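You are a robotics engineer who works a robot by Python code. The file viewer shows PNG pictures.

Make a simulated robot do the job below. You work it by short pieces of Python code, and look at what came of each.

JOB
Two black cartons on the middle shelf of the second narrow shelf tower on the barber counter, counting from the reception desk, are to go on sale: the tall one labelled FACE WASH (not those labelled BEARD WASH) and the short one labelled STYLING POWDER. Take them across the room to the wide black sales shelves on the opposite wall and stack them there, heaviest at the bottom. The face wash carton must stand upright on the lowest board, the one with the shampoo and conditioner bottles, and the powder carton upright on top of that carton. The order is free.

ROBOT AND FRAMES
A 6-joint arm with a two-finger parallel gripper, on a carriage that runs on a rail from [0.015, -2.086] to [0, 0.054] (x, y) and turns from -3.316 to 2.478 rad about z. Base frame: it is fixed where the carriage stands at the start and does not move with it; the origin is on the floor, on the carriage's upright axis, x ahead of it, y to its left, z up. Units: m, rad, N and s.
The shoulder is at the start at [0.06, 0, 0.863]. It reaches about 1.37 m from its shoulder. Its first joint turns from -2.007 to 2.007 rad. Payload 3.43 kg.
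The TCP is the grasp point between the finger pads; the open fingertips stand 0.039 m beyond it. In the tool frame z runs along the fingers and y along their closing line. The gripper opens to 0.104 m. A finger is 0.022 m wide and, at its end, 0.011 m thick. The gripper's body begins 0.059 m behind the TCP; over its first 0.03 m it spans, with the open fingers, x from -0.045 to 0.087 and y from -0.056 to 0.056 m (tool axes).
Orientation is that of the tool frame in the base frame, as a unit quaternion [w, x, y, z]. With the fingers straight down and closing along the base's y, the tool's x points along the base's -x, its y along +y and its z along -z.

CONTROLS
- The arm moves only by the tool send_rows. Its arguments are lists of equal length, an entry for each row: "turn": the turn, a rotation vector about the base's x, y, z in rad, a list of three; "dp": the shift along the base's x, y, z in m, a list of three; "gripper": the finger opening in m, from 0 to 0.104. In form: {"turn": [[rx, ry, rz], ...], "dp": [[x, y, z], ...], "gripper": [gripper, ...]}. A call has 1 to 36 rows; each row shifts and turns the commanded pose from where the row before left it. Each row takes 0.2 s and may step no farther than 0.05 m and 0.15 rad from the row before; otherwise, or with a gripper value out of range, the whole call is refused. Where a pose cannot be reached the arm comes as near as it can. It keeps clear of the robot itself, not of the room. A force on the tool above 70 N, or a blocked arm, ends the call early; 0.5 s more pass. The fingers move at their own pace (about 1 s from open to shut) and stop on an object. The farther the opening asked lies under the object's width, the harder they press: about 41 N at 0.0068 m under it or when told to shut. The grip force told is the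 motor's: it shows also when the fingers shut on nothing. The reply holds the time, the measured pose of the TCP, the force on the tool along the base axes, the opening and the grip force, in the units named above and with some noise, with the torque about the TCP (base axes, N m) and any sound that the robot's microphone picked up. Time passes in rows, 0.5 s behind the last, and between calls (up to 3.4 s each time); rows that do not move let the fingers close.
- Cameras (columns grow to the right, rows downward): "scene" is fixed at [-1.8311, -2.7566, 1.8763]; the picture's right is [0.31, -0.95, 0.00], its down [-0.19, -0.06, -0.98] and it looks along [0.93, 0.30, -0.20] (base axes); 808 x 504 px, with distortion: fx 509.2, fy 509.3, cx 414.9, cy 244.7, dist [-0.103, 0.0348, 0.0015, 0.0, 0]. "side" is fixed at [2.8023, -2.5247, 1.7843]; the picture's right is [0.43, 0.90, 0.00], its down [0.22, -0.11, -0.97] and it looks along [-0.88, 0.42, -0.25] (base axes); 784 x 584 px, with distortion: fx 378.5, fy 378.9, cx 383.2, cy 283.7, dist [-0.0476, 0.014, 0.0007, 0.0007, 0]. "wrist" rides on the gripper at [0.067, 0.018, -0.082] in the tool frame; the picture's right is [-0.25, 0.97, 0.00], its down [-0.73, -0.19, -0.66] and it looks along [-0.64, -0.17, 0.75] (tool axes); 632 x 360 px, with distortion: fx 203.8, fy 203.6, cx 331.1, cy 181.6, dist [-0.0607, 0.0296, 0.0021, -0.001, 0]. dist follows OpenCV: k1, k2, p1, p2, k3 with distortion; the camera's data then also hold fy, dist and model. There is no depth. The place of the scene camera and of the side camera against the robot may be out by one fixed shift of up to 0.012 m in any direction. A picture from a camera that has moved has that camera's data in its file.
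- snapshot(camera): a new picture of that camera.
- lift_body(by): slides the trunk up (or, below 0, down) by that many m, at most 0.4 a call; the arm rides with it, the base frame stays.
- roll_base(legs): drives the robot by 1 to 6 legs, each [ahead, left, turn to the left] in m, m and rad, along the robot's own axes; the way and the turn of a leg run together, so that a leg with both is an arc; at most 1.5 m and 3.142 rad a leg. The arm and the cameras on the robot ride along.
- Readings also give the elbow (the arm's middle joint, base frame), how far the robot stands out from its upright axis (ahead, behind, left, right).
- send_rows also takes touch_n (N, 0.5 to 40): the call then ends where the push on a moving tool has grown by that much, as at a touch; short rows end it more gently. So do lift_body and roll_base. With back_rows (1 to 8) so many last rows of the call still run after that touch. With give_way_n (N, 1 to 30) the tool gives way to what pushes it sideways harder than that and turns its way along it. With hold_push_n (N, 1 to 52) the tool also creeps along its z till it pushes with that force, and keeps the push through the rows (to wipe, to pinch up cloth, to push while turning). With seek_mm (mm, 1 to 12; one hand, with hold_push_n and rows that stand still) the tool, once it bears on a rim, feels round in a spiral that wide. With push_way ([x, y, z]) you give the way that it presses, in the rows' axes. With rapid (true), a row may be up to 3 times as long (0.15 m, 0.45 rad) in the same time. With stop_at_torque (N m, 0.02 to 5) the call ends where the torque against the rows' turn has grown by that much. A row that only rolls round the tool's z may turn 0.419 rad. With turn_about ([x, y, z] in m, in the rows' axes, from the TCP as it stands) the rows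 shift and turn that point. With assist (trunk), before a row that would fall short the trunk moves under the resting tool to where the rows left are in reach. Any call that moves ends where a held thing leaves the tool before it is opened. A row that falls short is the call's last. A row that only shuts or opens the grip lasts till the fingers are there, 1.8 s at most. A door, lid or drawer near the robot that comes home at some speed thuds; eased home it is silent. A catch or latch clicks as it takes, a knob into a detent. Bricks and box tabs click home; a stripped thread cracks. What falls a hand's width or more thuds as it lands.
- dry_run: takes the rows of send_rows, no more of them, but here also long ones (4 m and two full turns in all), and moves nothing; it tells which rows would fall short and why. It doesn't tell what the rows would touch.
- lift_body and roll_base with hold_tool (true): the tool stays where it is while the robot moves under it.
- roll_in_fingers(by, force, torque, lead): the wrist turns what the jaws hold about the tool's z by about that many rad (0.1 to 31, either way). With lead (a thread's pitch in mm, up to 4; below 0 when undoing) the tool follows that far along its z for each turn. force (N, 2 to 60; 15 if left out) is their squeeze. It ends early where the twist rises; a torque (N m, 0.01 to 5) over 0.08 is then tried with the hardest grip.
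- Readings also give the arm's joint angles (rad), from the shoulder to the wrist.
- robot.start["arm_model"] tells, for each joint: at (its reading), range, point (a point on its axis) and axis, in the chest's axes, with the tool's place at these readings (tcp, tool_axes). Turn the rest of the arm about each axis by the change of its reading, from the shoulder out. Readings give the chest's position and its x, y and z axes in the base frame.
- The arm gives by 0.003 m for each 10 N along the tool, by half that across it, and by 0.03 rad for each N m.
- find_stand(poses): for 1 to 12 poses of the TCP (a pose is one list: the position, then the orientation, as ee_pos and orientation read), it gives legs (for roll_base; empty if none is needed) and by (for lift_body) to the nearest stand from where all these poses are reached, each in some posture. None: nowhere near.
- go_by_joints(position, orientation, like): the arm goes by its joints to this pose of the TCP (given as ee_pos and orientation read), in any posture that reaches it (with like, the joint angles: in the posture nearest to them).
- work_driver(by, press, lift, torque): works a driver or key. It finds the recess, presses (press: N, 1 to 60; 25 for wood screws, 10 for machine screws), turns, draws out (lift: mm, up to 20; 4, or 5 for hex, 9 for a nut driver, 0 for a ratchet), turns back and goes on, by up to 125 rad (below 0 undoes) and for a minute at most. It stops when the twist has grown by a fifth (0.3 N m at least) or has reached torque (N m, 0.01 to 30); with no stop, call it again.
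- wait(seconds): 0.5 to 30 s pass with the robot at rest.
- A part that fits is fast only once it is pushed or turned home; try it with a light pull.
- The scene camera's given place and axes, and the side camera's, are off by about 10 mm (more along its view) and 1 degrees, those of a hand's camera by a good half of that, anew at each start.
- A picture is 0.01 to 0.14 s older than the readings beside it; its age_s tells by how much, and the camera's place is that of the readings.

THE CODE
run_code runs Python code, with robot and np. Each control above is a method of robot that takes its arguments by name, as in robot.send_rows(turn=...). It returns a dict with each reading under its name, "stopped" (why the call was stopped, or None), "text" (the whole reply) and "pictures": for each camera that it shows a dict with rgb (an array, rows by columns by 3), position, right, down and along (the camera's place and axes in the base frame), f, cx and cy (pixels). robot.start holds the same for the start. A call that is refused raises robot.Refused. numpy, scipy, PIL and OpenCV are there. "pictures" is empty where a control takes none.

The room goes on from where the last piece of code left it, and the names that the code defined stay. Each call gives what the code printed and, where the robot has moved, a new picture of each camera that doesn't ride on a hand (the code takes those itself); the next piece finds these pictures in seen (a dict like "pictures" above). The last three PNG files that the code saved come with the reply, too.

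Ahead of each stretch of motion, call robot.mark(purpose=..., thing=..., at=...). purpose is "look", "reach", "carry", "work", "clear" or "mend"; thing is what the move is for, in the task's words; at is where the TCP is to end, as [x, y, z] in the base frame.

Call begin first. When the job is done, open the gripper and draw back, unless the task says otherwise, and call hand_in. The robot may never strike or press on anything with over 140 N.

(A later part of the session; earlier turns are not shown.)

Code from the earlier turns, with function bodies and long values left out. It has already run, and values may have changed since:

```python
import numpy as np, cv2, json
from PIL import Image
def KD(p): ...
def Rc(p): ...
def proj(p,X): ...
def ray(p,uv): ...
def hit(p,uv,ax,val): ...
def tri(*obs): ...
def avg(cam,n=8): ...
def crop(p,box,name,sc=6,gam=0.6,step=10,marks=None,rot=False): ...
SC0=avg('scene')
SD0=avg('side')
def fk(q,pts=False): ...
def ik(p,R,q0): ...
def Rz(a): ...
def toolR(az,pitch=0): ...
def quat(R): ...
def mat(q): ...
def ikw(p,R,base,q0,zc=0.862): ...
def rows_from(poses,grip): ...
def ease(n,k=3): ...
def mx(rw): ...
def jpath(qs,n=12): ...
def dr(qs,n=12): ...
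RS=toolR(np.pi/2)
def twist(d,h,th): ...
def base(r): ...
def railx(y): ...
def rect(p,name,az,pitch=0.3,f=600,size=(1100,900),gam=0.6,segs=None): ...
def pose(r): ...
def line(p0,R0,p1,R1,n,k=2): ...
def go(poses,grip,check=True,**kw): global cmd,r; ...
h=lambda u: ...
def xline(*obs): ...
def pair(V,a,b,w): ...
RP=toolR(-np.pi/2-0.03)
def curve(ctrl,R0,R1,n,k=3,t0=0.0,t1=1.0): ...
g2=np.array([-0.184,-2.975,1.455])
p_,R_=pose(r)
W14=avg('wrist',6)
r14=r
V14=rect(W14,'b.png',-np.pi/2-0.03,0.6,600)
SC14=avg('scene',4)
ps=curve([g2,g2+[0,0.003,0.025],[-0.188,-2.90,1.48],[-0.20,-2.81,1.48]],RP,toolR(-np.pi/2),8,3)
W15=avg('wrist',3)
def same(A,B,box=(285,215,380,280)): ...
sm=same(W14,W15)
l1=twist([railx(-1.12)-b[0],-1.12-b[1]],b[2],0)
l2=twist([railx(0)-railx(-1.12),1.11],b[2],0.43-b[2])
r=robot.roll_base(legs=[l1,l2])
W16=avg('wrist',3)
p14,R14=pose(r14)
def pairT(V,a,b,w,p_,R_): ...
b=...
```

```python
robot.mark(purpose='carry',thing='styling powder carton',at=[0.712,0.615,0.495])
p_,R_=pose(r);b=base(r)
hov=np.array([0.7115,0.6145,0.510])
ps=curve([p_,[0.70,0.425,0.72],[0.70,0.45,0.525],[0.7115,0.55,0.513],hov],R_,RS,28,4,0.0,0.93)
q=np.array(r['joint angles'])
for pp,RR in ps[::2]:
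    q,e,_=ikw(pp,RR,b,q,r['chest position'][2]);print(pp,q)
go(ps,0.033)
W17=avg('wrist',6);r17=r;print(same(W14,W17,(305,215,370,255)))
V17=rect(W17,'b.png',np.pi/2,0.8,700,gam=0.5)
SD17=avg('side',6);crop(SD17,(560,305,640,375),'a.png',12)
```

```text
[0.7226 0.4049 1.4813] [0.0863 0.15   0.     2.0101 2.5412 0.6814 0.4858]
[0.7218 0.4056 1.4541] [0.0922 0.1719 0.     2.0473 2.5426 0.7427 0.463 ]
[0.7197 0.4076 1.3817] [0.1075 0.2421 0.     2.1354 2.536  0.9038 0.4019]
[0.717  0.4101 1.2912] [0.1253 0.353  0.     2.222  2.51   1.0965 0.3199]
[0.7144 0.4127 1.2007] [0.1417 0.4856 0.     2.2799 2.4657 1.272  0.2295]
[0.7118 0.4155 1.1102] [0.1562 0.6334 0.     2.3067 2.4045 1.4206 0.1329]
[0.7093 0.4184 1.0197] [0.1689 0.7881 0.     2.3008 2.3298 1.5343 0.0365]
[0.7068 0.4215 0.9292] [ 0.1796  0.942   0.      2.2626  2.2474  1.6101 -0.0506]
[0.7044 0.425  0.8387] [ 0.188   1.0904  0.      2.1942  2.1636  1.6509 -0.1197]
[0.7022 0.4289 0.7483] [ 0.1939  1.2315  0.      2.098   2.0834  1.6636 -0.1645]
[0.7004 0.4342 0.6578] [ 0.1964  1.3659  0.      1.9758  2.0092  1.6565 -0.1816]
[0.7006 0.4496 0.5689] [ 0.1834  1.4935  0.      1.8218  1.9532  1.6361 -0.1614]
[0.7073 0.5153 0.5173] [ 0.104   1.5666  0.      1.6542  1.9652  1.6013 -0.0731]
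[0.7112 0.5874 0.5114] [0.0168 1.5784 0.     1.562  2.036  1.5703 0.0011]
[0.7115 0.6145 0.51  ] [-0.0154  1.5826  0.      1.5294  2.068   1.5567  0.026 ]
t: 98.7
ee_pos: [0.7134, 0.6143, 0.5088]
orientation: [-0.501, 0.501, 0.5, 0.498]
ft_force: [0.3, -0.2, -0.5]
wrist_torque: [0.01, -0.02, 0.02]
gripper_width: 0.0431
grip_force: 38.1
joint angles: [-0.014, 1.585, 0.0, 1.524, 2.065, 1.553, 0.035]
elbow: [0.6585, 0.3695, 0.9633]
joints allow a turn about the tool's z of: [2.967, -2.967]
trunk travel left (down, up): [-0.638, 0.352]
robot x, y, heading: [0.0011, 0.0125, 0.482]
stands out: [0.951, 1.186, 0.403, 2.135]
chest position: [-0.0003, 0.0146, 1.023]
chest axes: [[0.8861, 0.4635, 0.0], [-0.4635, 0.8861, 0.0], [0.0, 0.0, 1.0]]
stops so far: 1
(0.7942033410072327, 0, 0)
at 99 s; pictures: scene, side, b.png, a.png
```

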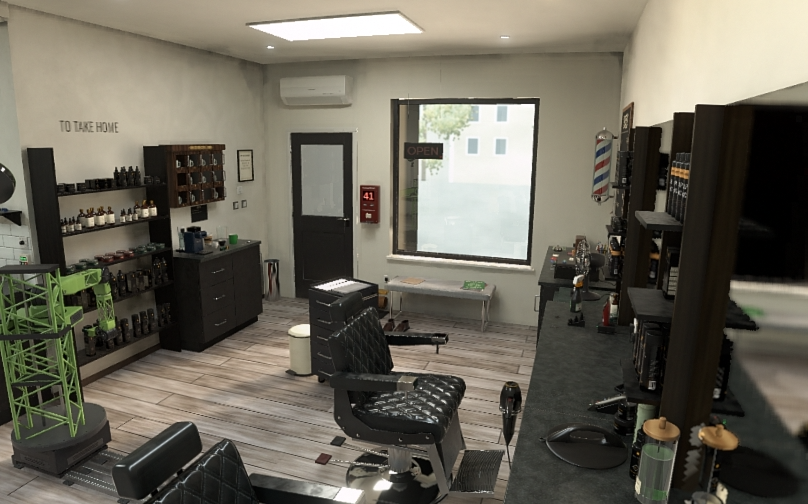

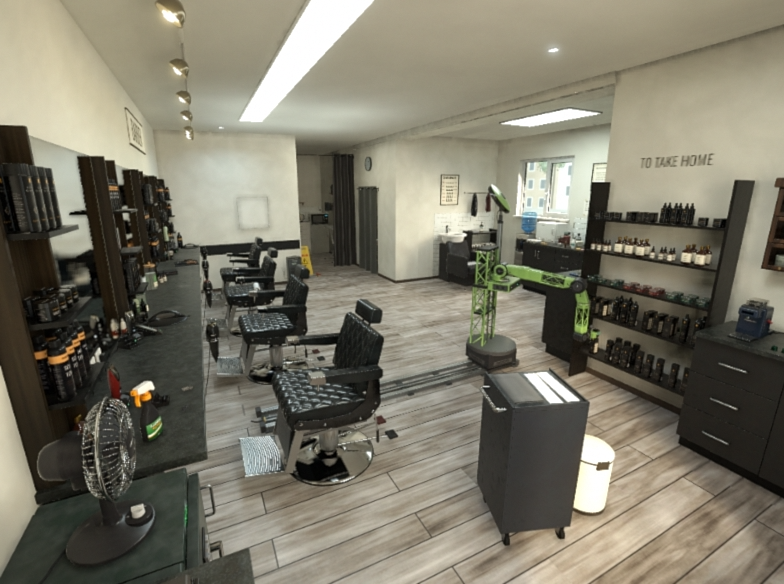

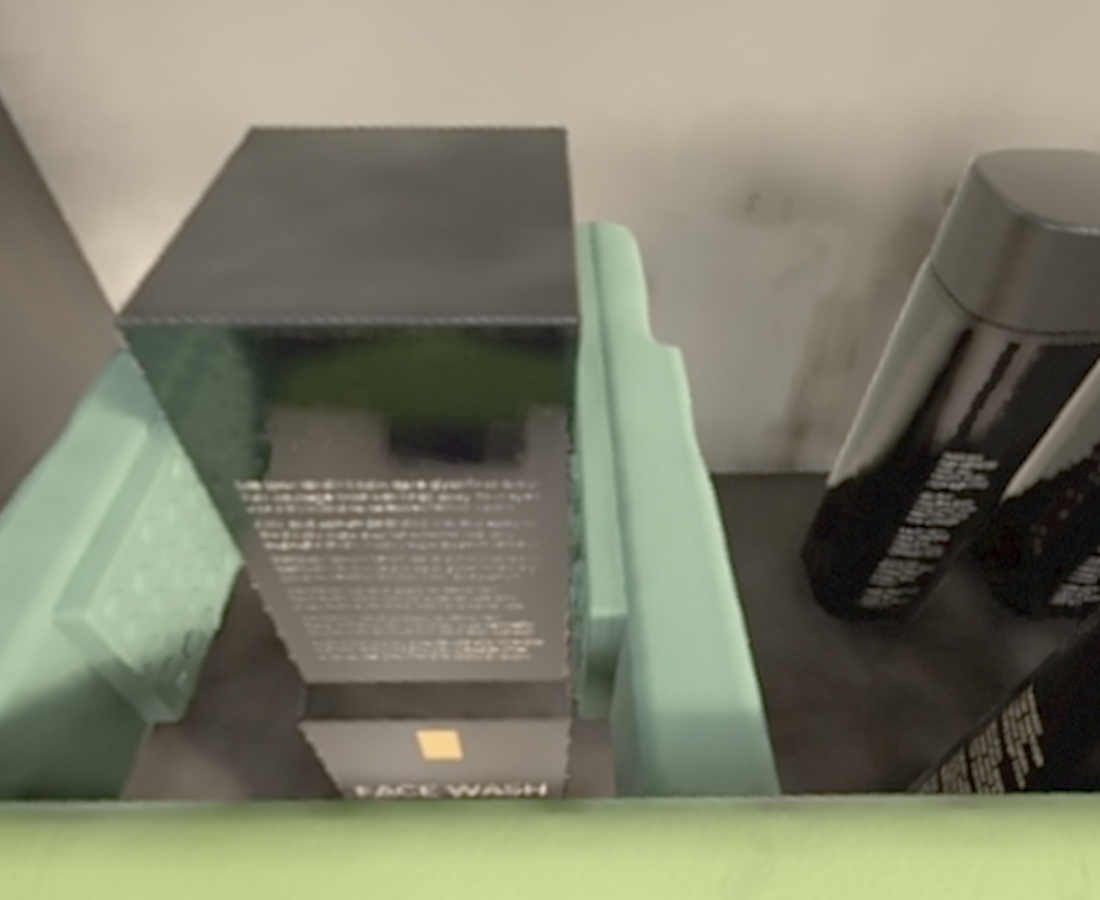

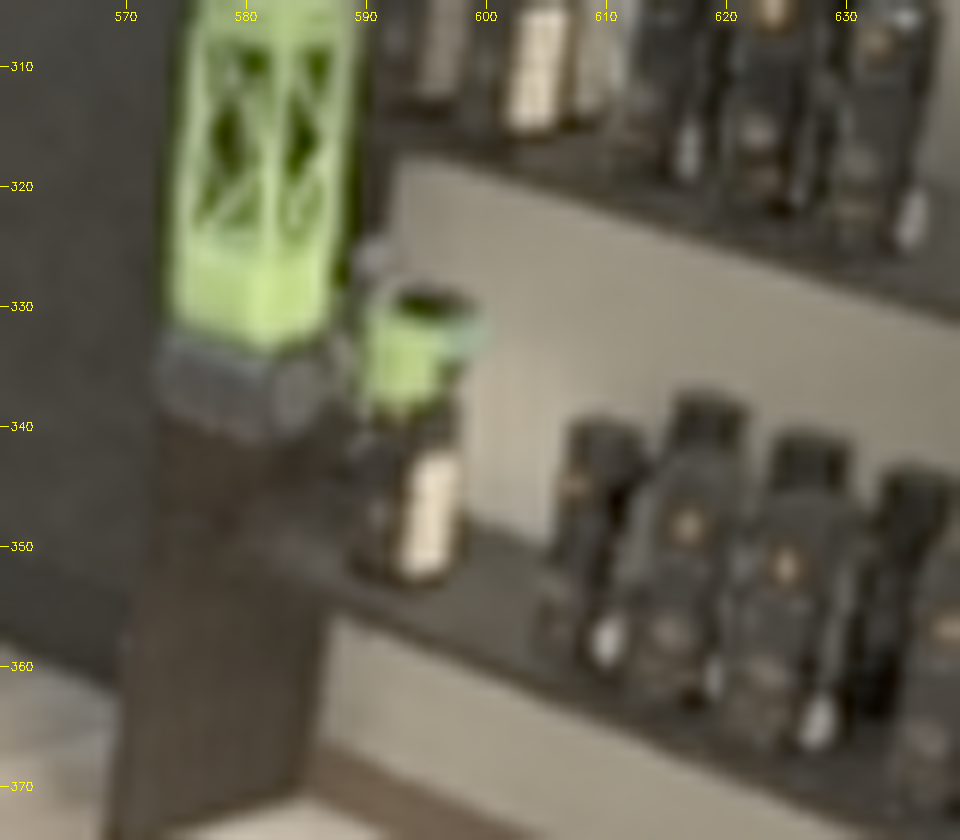

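```python
print('powder bottom front',pair(V17,(305,682),(569,680),0.0431))
print('powder top front',pair(V17,(117,322),(578,322),0.0431),'back',pair(V17,(250,127),(566,128),0.0431))
print('fw top front',pair(V17,(299,721),(572,718),0.048),hit(V17,(299,721),2,0.454),hit(V17,(572,718),2,0.454))
print('tilt at grasp',R14[2],'now',pose(r)[1][2])
```

```text
powder bottom front (array([0.6924, 0.5854, 0.4666]), array([0.7355, 0.5857, 0.4668]))
powder top front (array([0.6919, 0.5872, 0.5364]), array([0.735 , 0.5872, 0.5364])) back (array([0.6915, 0.6311, 0.5372]), array([0.7346, 0.6311, 0.5371]))
fw top front (array([0.6883, 0.5846, 0.4535]), array([0.7363, 0.585 , 0.4537])) [0.6884 0.5844 0.454 ] [0.7363 0.5849 0.454 ]
tilt at grasp [ 1.     -0.0009 -0.005 ] now [ 1.    -0.004 -0.002]
at 99 s; pictures: none, as the robot has not moved
```

```python
robot.mark(purpose='carry',thing='styling powder carton',at=[0.712,0.6145,0.496])
dp=[[-0.0005,0,-0.005],[-0.0005,0,-0.004]]+[[0,0,-0.0012]]*8
r=robot.send_rows(turn=[[0,0,0]]*len(dp),dp=dp,gripper=[0.033]*len(dp),touch_n=2.0);print(r['text'])
W18=avg('wrist',6);r18=r
V18=rect(W18,'b.png',np.pi/2,0.8,700,gam=0.5)
```

```text
t: 100.5
ee_pos: [0.7123, 0.6163, 0.4963]
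orientation: [-0.501, 0.501, 0.5, 0.498]
ft_force: [-0.5, -0.6, -0.2]
wrist_torque: [-0.02, -0.01, 0.01]
gripper_width: 0.0431
grip_force: 38.3
joint angles: [-0.016, 1.602, 0.0, 1.508, 2.066, 1.553, 0.033]
elbow: [0.6597, 0.3718, 0.9513]
joints allow a turn about the tool's z of: [2.967, -2.967]
trunk travel left (down, up): [-0.638, 0.352]
robot x, y, heading: [0.0011, 0.0126, 0.482]
stands out: [0.95, 1.186, 0.404, 2.135]
chest position: [-0.0003, 0.0147, 1.023]
chest axes: [[0.886, 0.4636, 0.0], [-0.4636, 0.886, 0.0], [0.0, 0.0, 1.0]]
stops so far: 1
stopped in row 7: the force on the tool changed by as much as was asked; the commanded pose now lies on the row's line, as far along as the tool got
at 101 s; pictures: scene, side, b.png
```

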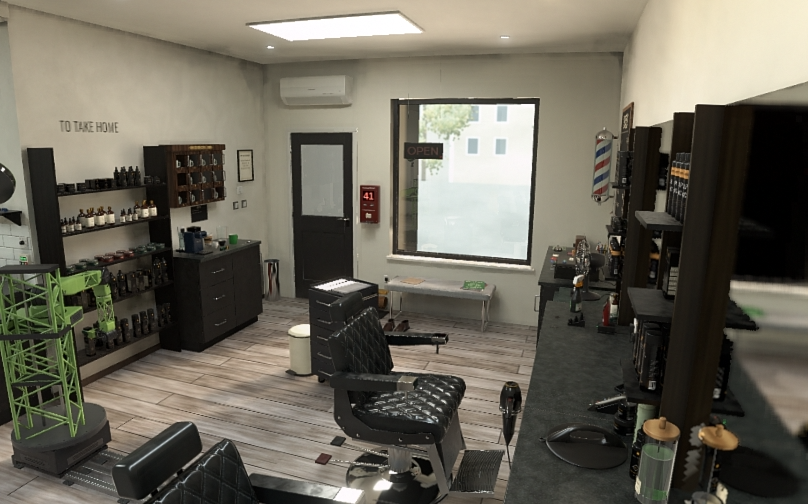

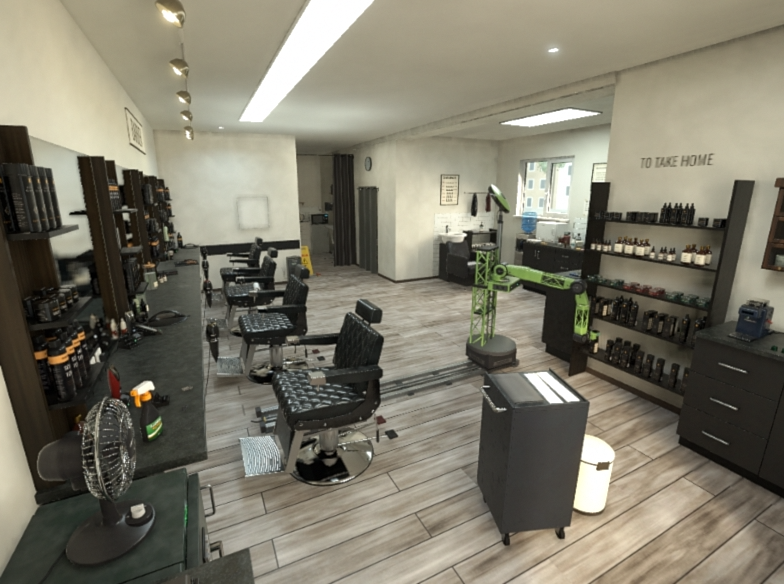

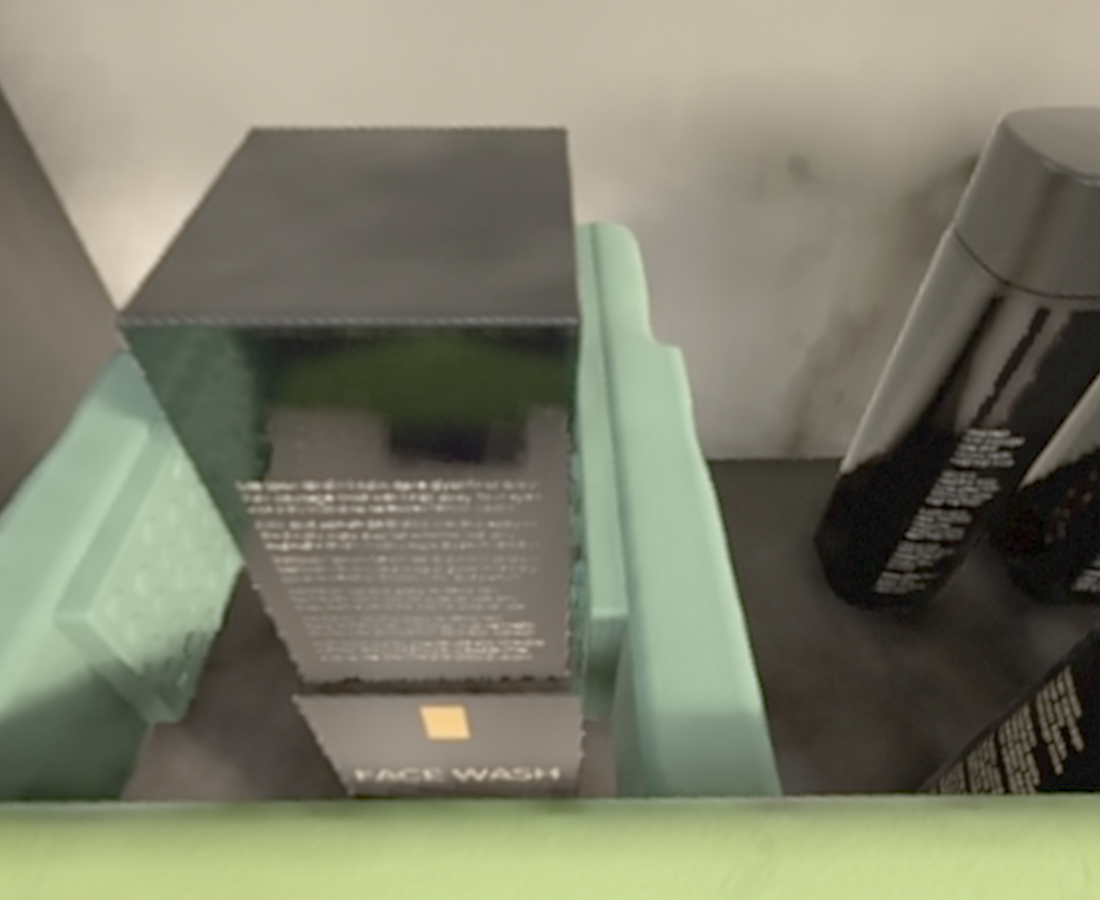

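```python
end=np.array([0.697,0.455,0.515])
robot.mark(purpose='clear',thing='styling powder carton',at=end.tolist())
p_,R_=pose(r)
ps=[(p_,R_)]+curve([p_,p_+[0,-0.12,0.004],end],R_,R_,7,3)
go(ps,0.08)
W19=avg('wrist',6);r19=r
V19=rect(W19,'b.png',np.pi/2,0.55,700,gam=0.55)
SD19=avg('side',6);SC19=avg('scene',6);crop(SD19,(550,290,700,410),'a.png',7)
d1=np.abs(SD19['rgb']-SD0['rgb']).mean(2);d2=np.abs(SC19['rgb']-SC0['rgb']).mean(2)
im=np.zeros((584,784+808));im[:,:784]=d1;im[:504,784:]=d2
Image.fromarray((im*6).clip(0,255).astype(np.uint8)).save('c.png')
```

```text
t: 103.0
ee_pos: [0.6958, 0.4547, 0.5136]
orientation: [-0.501, 0.501, 0.5, 0.498]
ft_force: [-0.8, -0.5, 0.4]
wrist_torque: [-0.01, -0.01, -0.02]
gripper_width: 0.0795
grip_force: 0.1
joint angles: [0.185, 1.573, 0.0, 1.71, 1.866, 1.609, -0.129]
elbow: [0.7112, 0.2448, 0.972]
joints allow a turn about the tool's z of: [3.142, -2.793]
trunk travel left (down, up): [-0.638, 0.352]
robot x, y, heading: [0.0011, 0.0126, 0.482]
stands out: [0.881, 1.186, 0.404, 2.135]
chest position: [-0.0003, 0.0147, 1.023]
chest axes: [[0.886, 0.4636, 0.0], [-0.4636, 0.886, 0.0], [0.0, 0.0, 1.0]]
stops so far: 1
at 103 s; pictures: scene, side, b.png, a.png, c.png
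```

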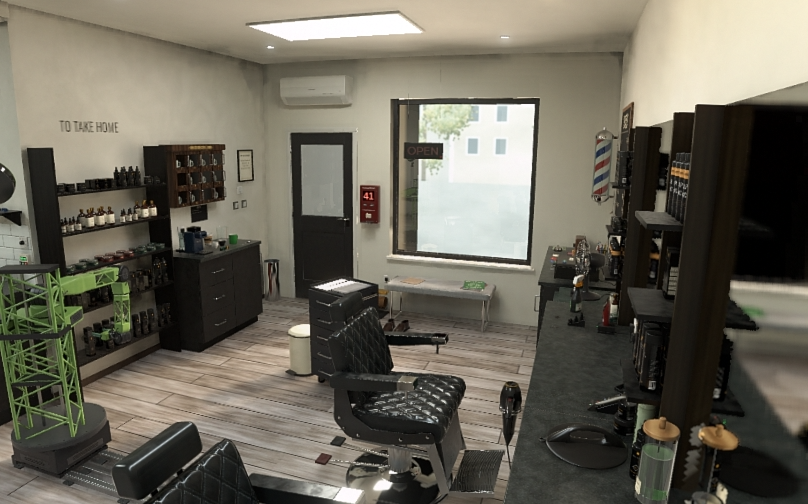

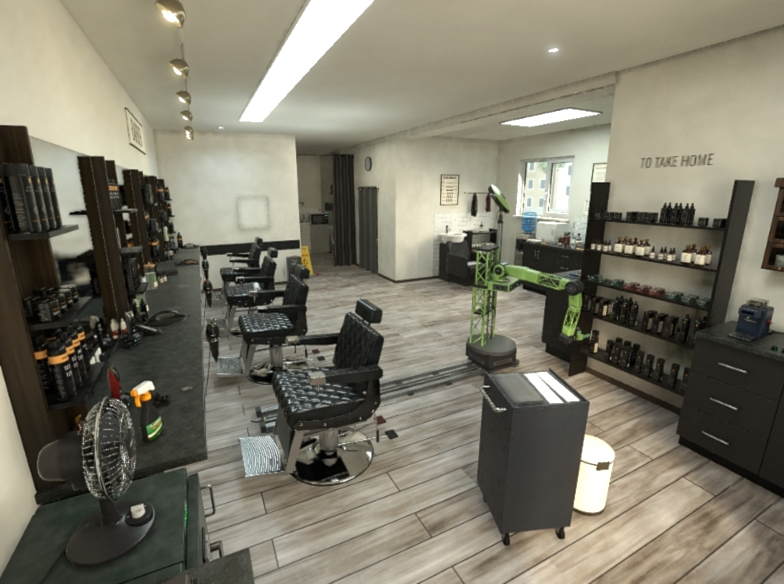

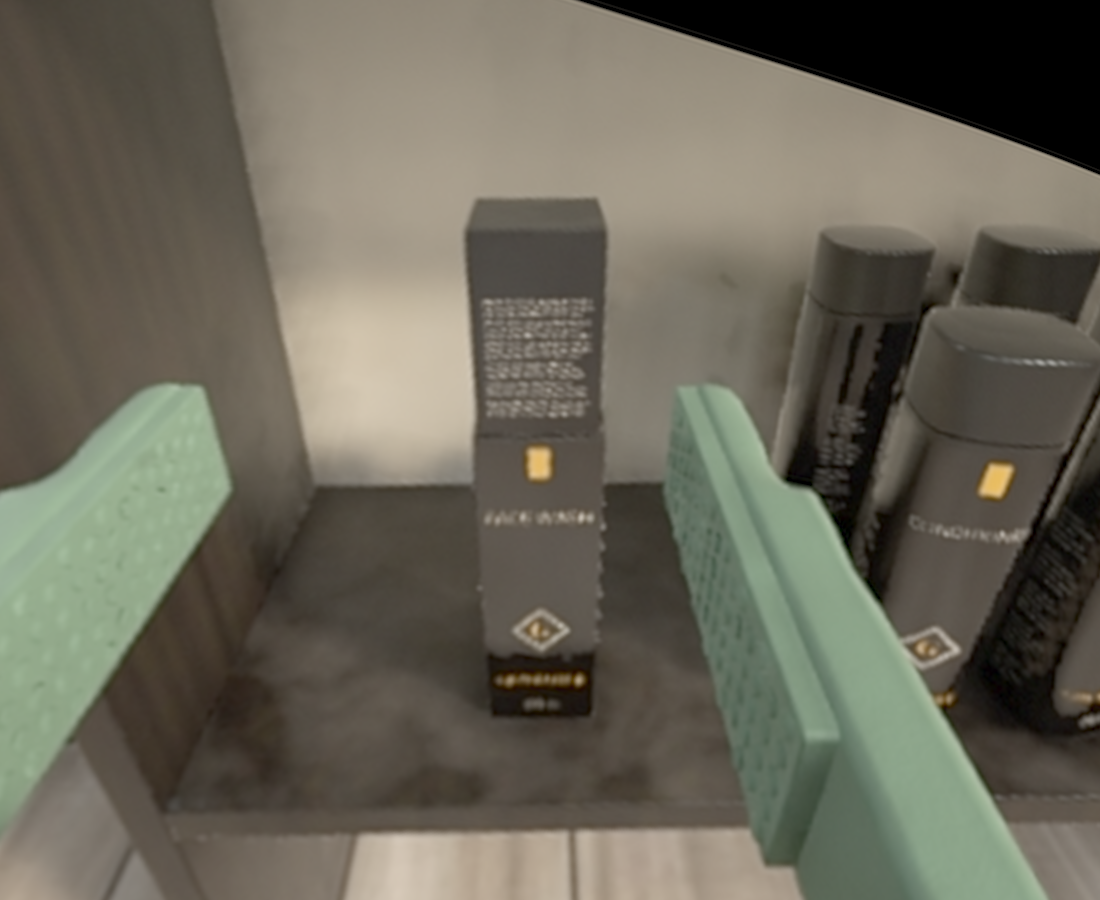

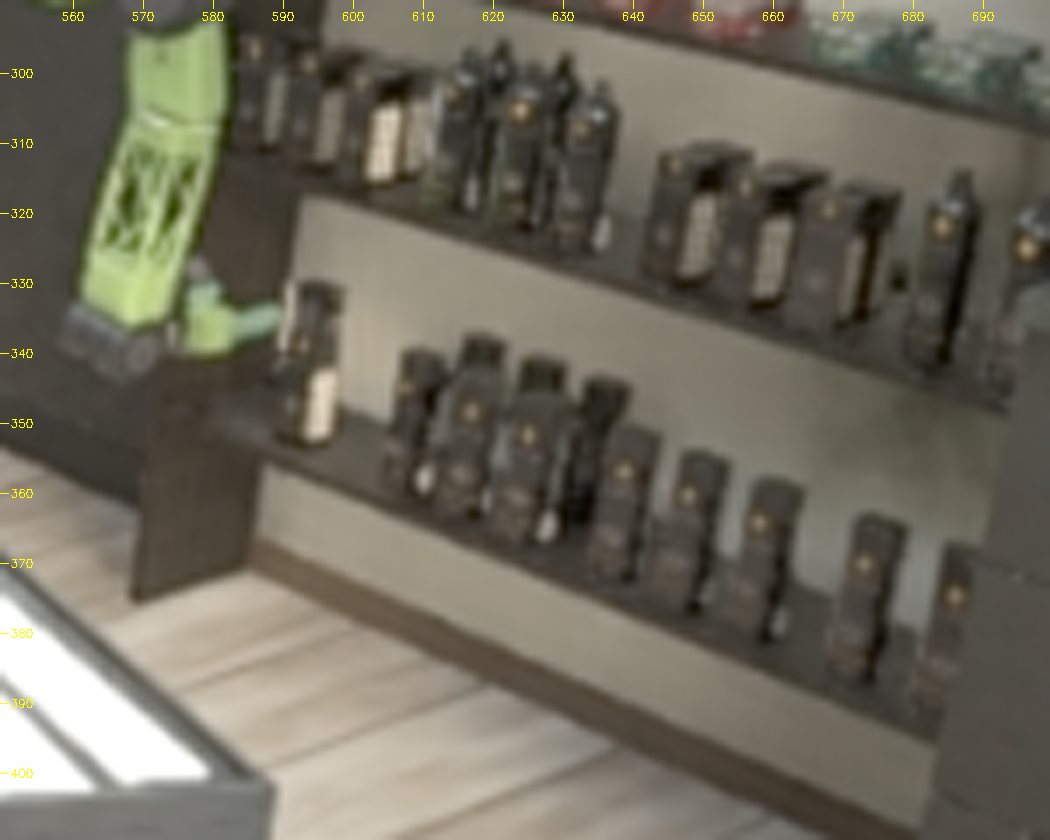

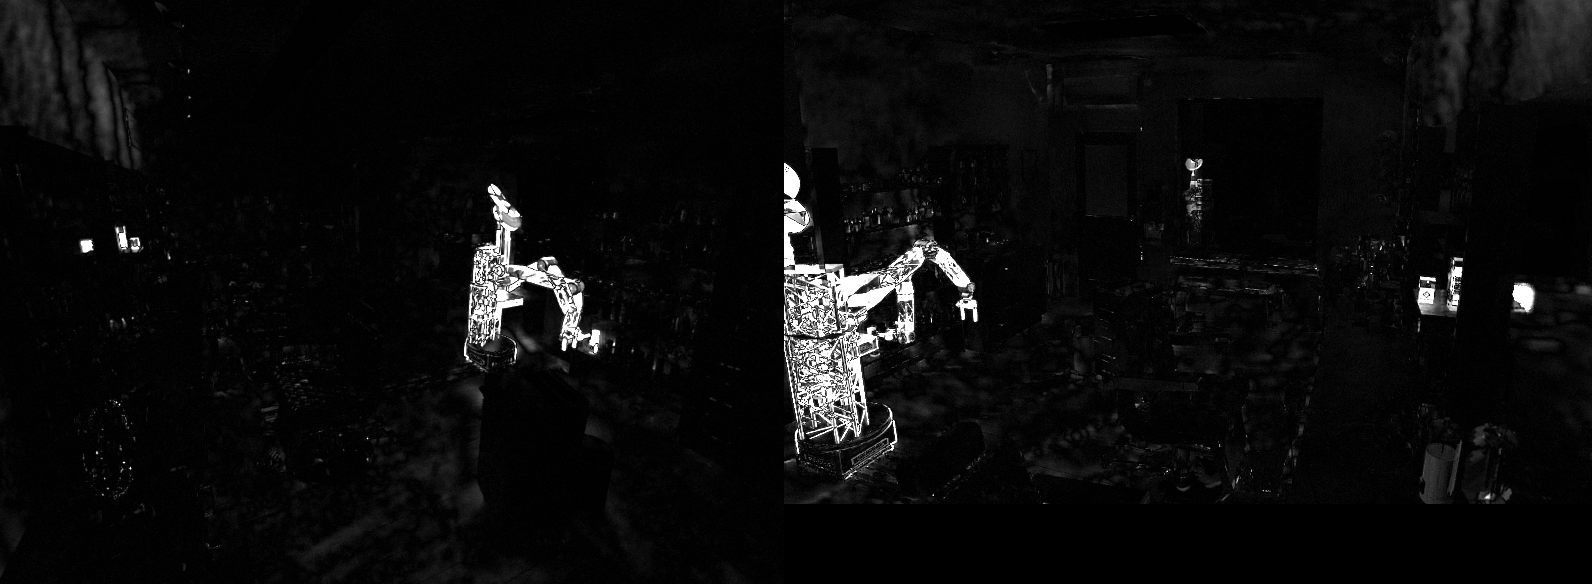

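Request:
hand_in()

```text
Handed in.
```

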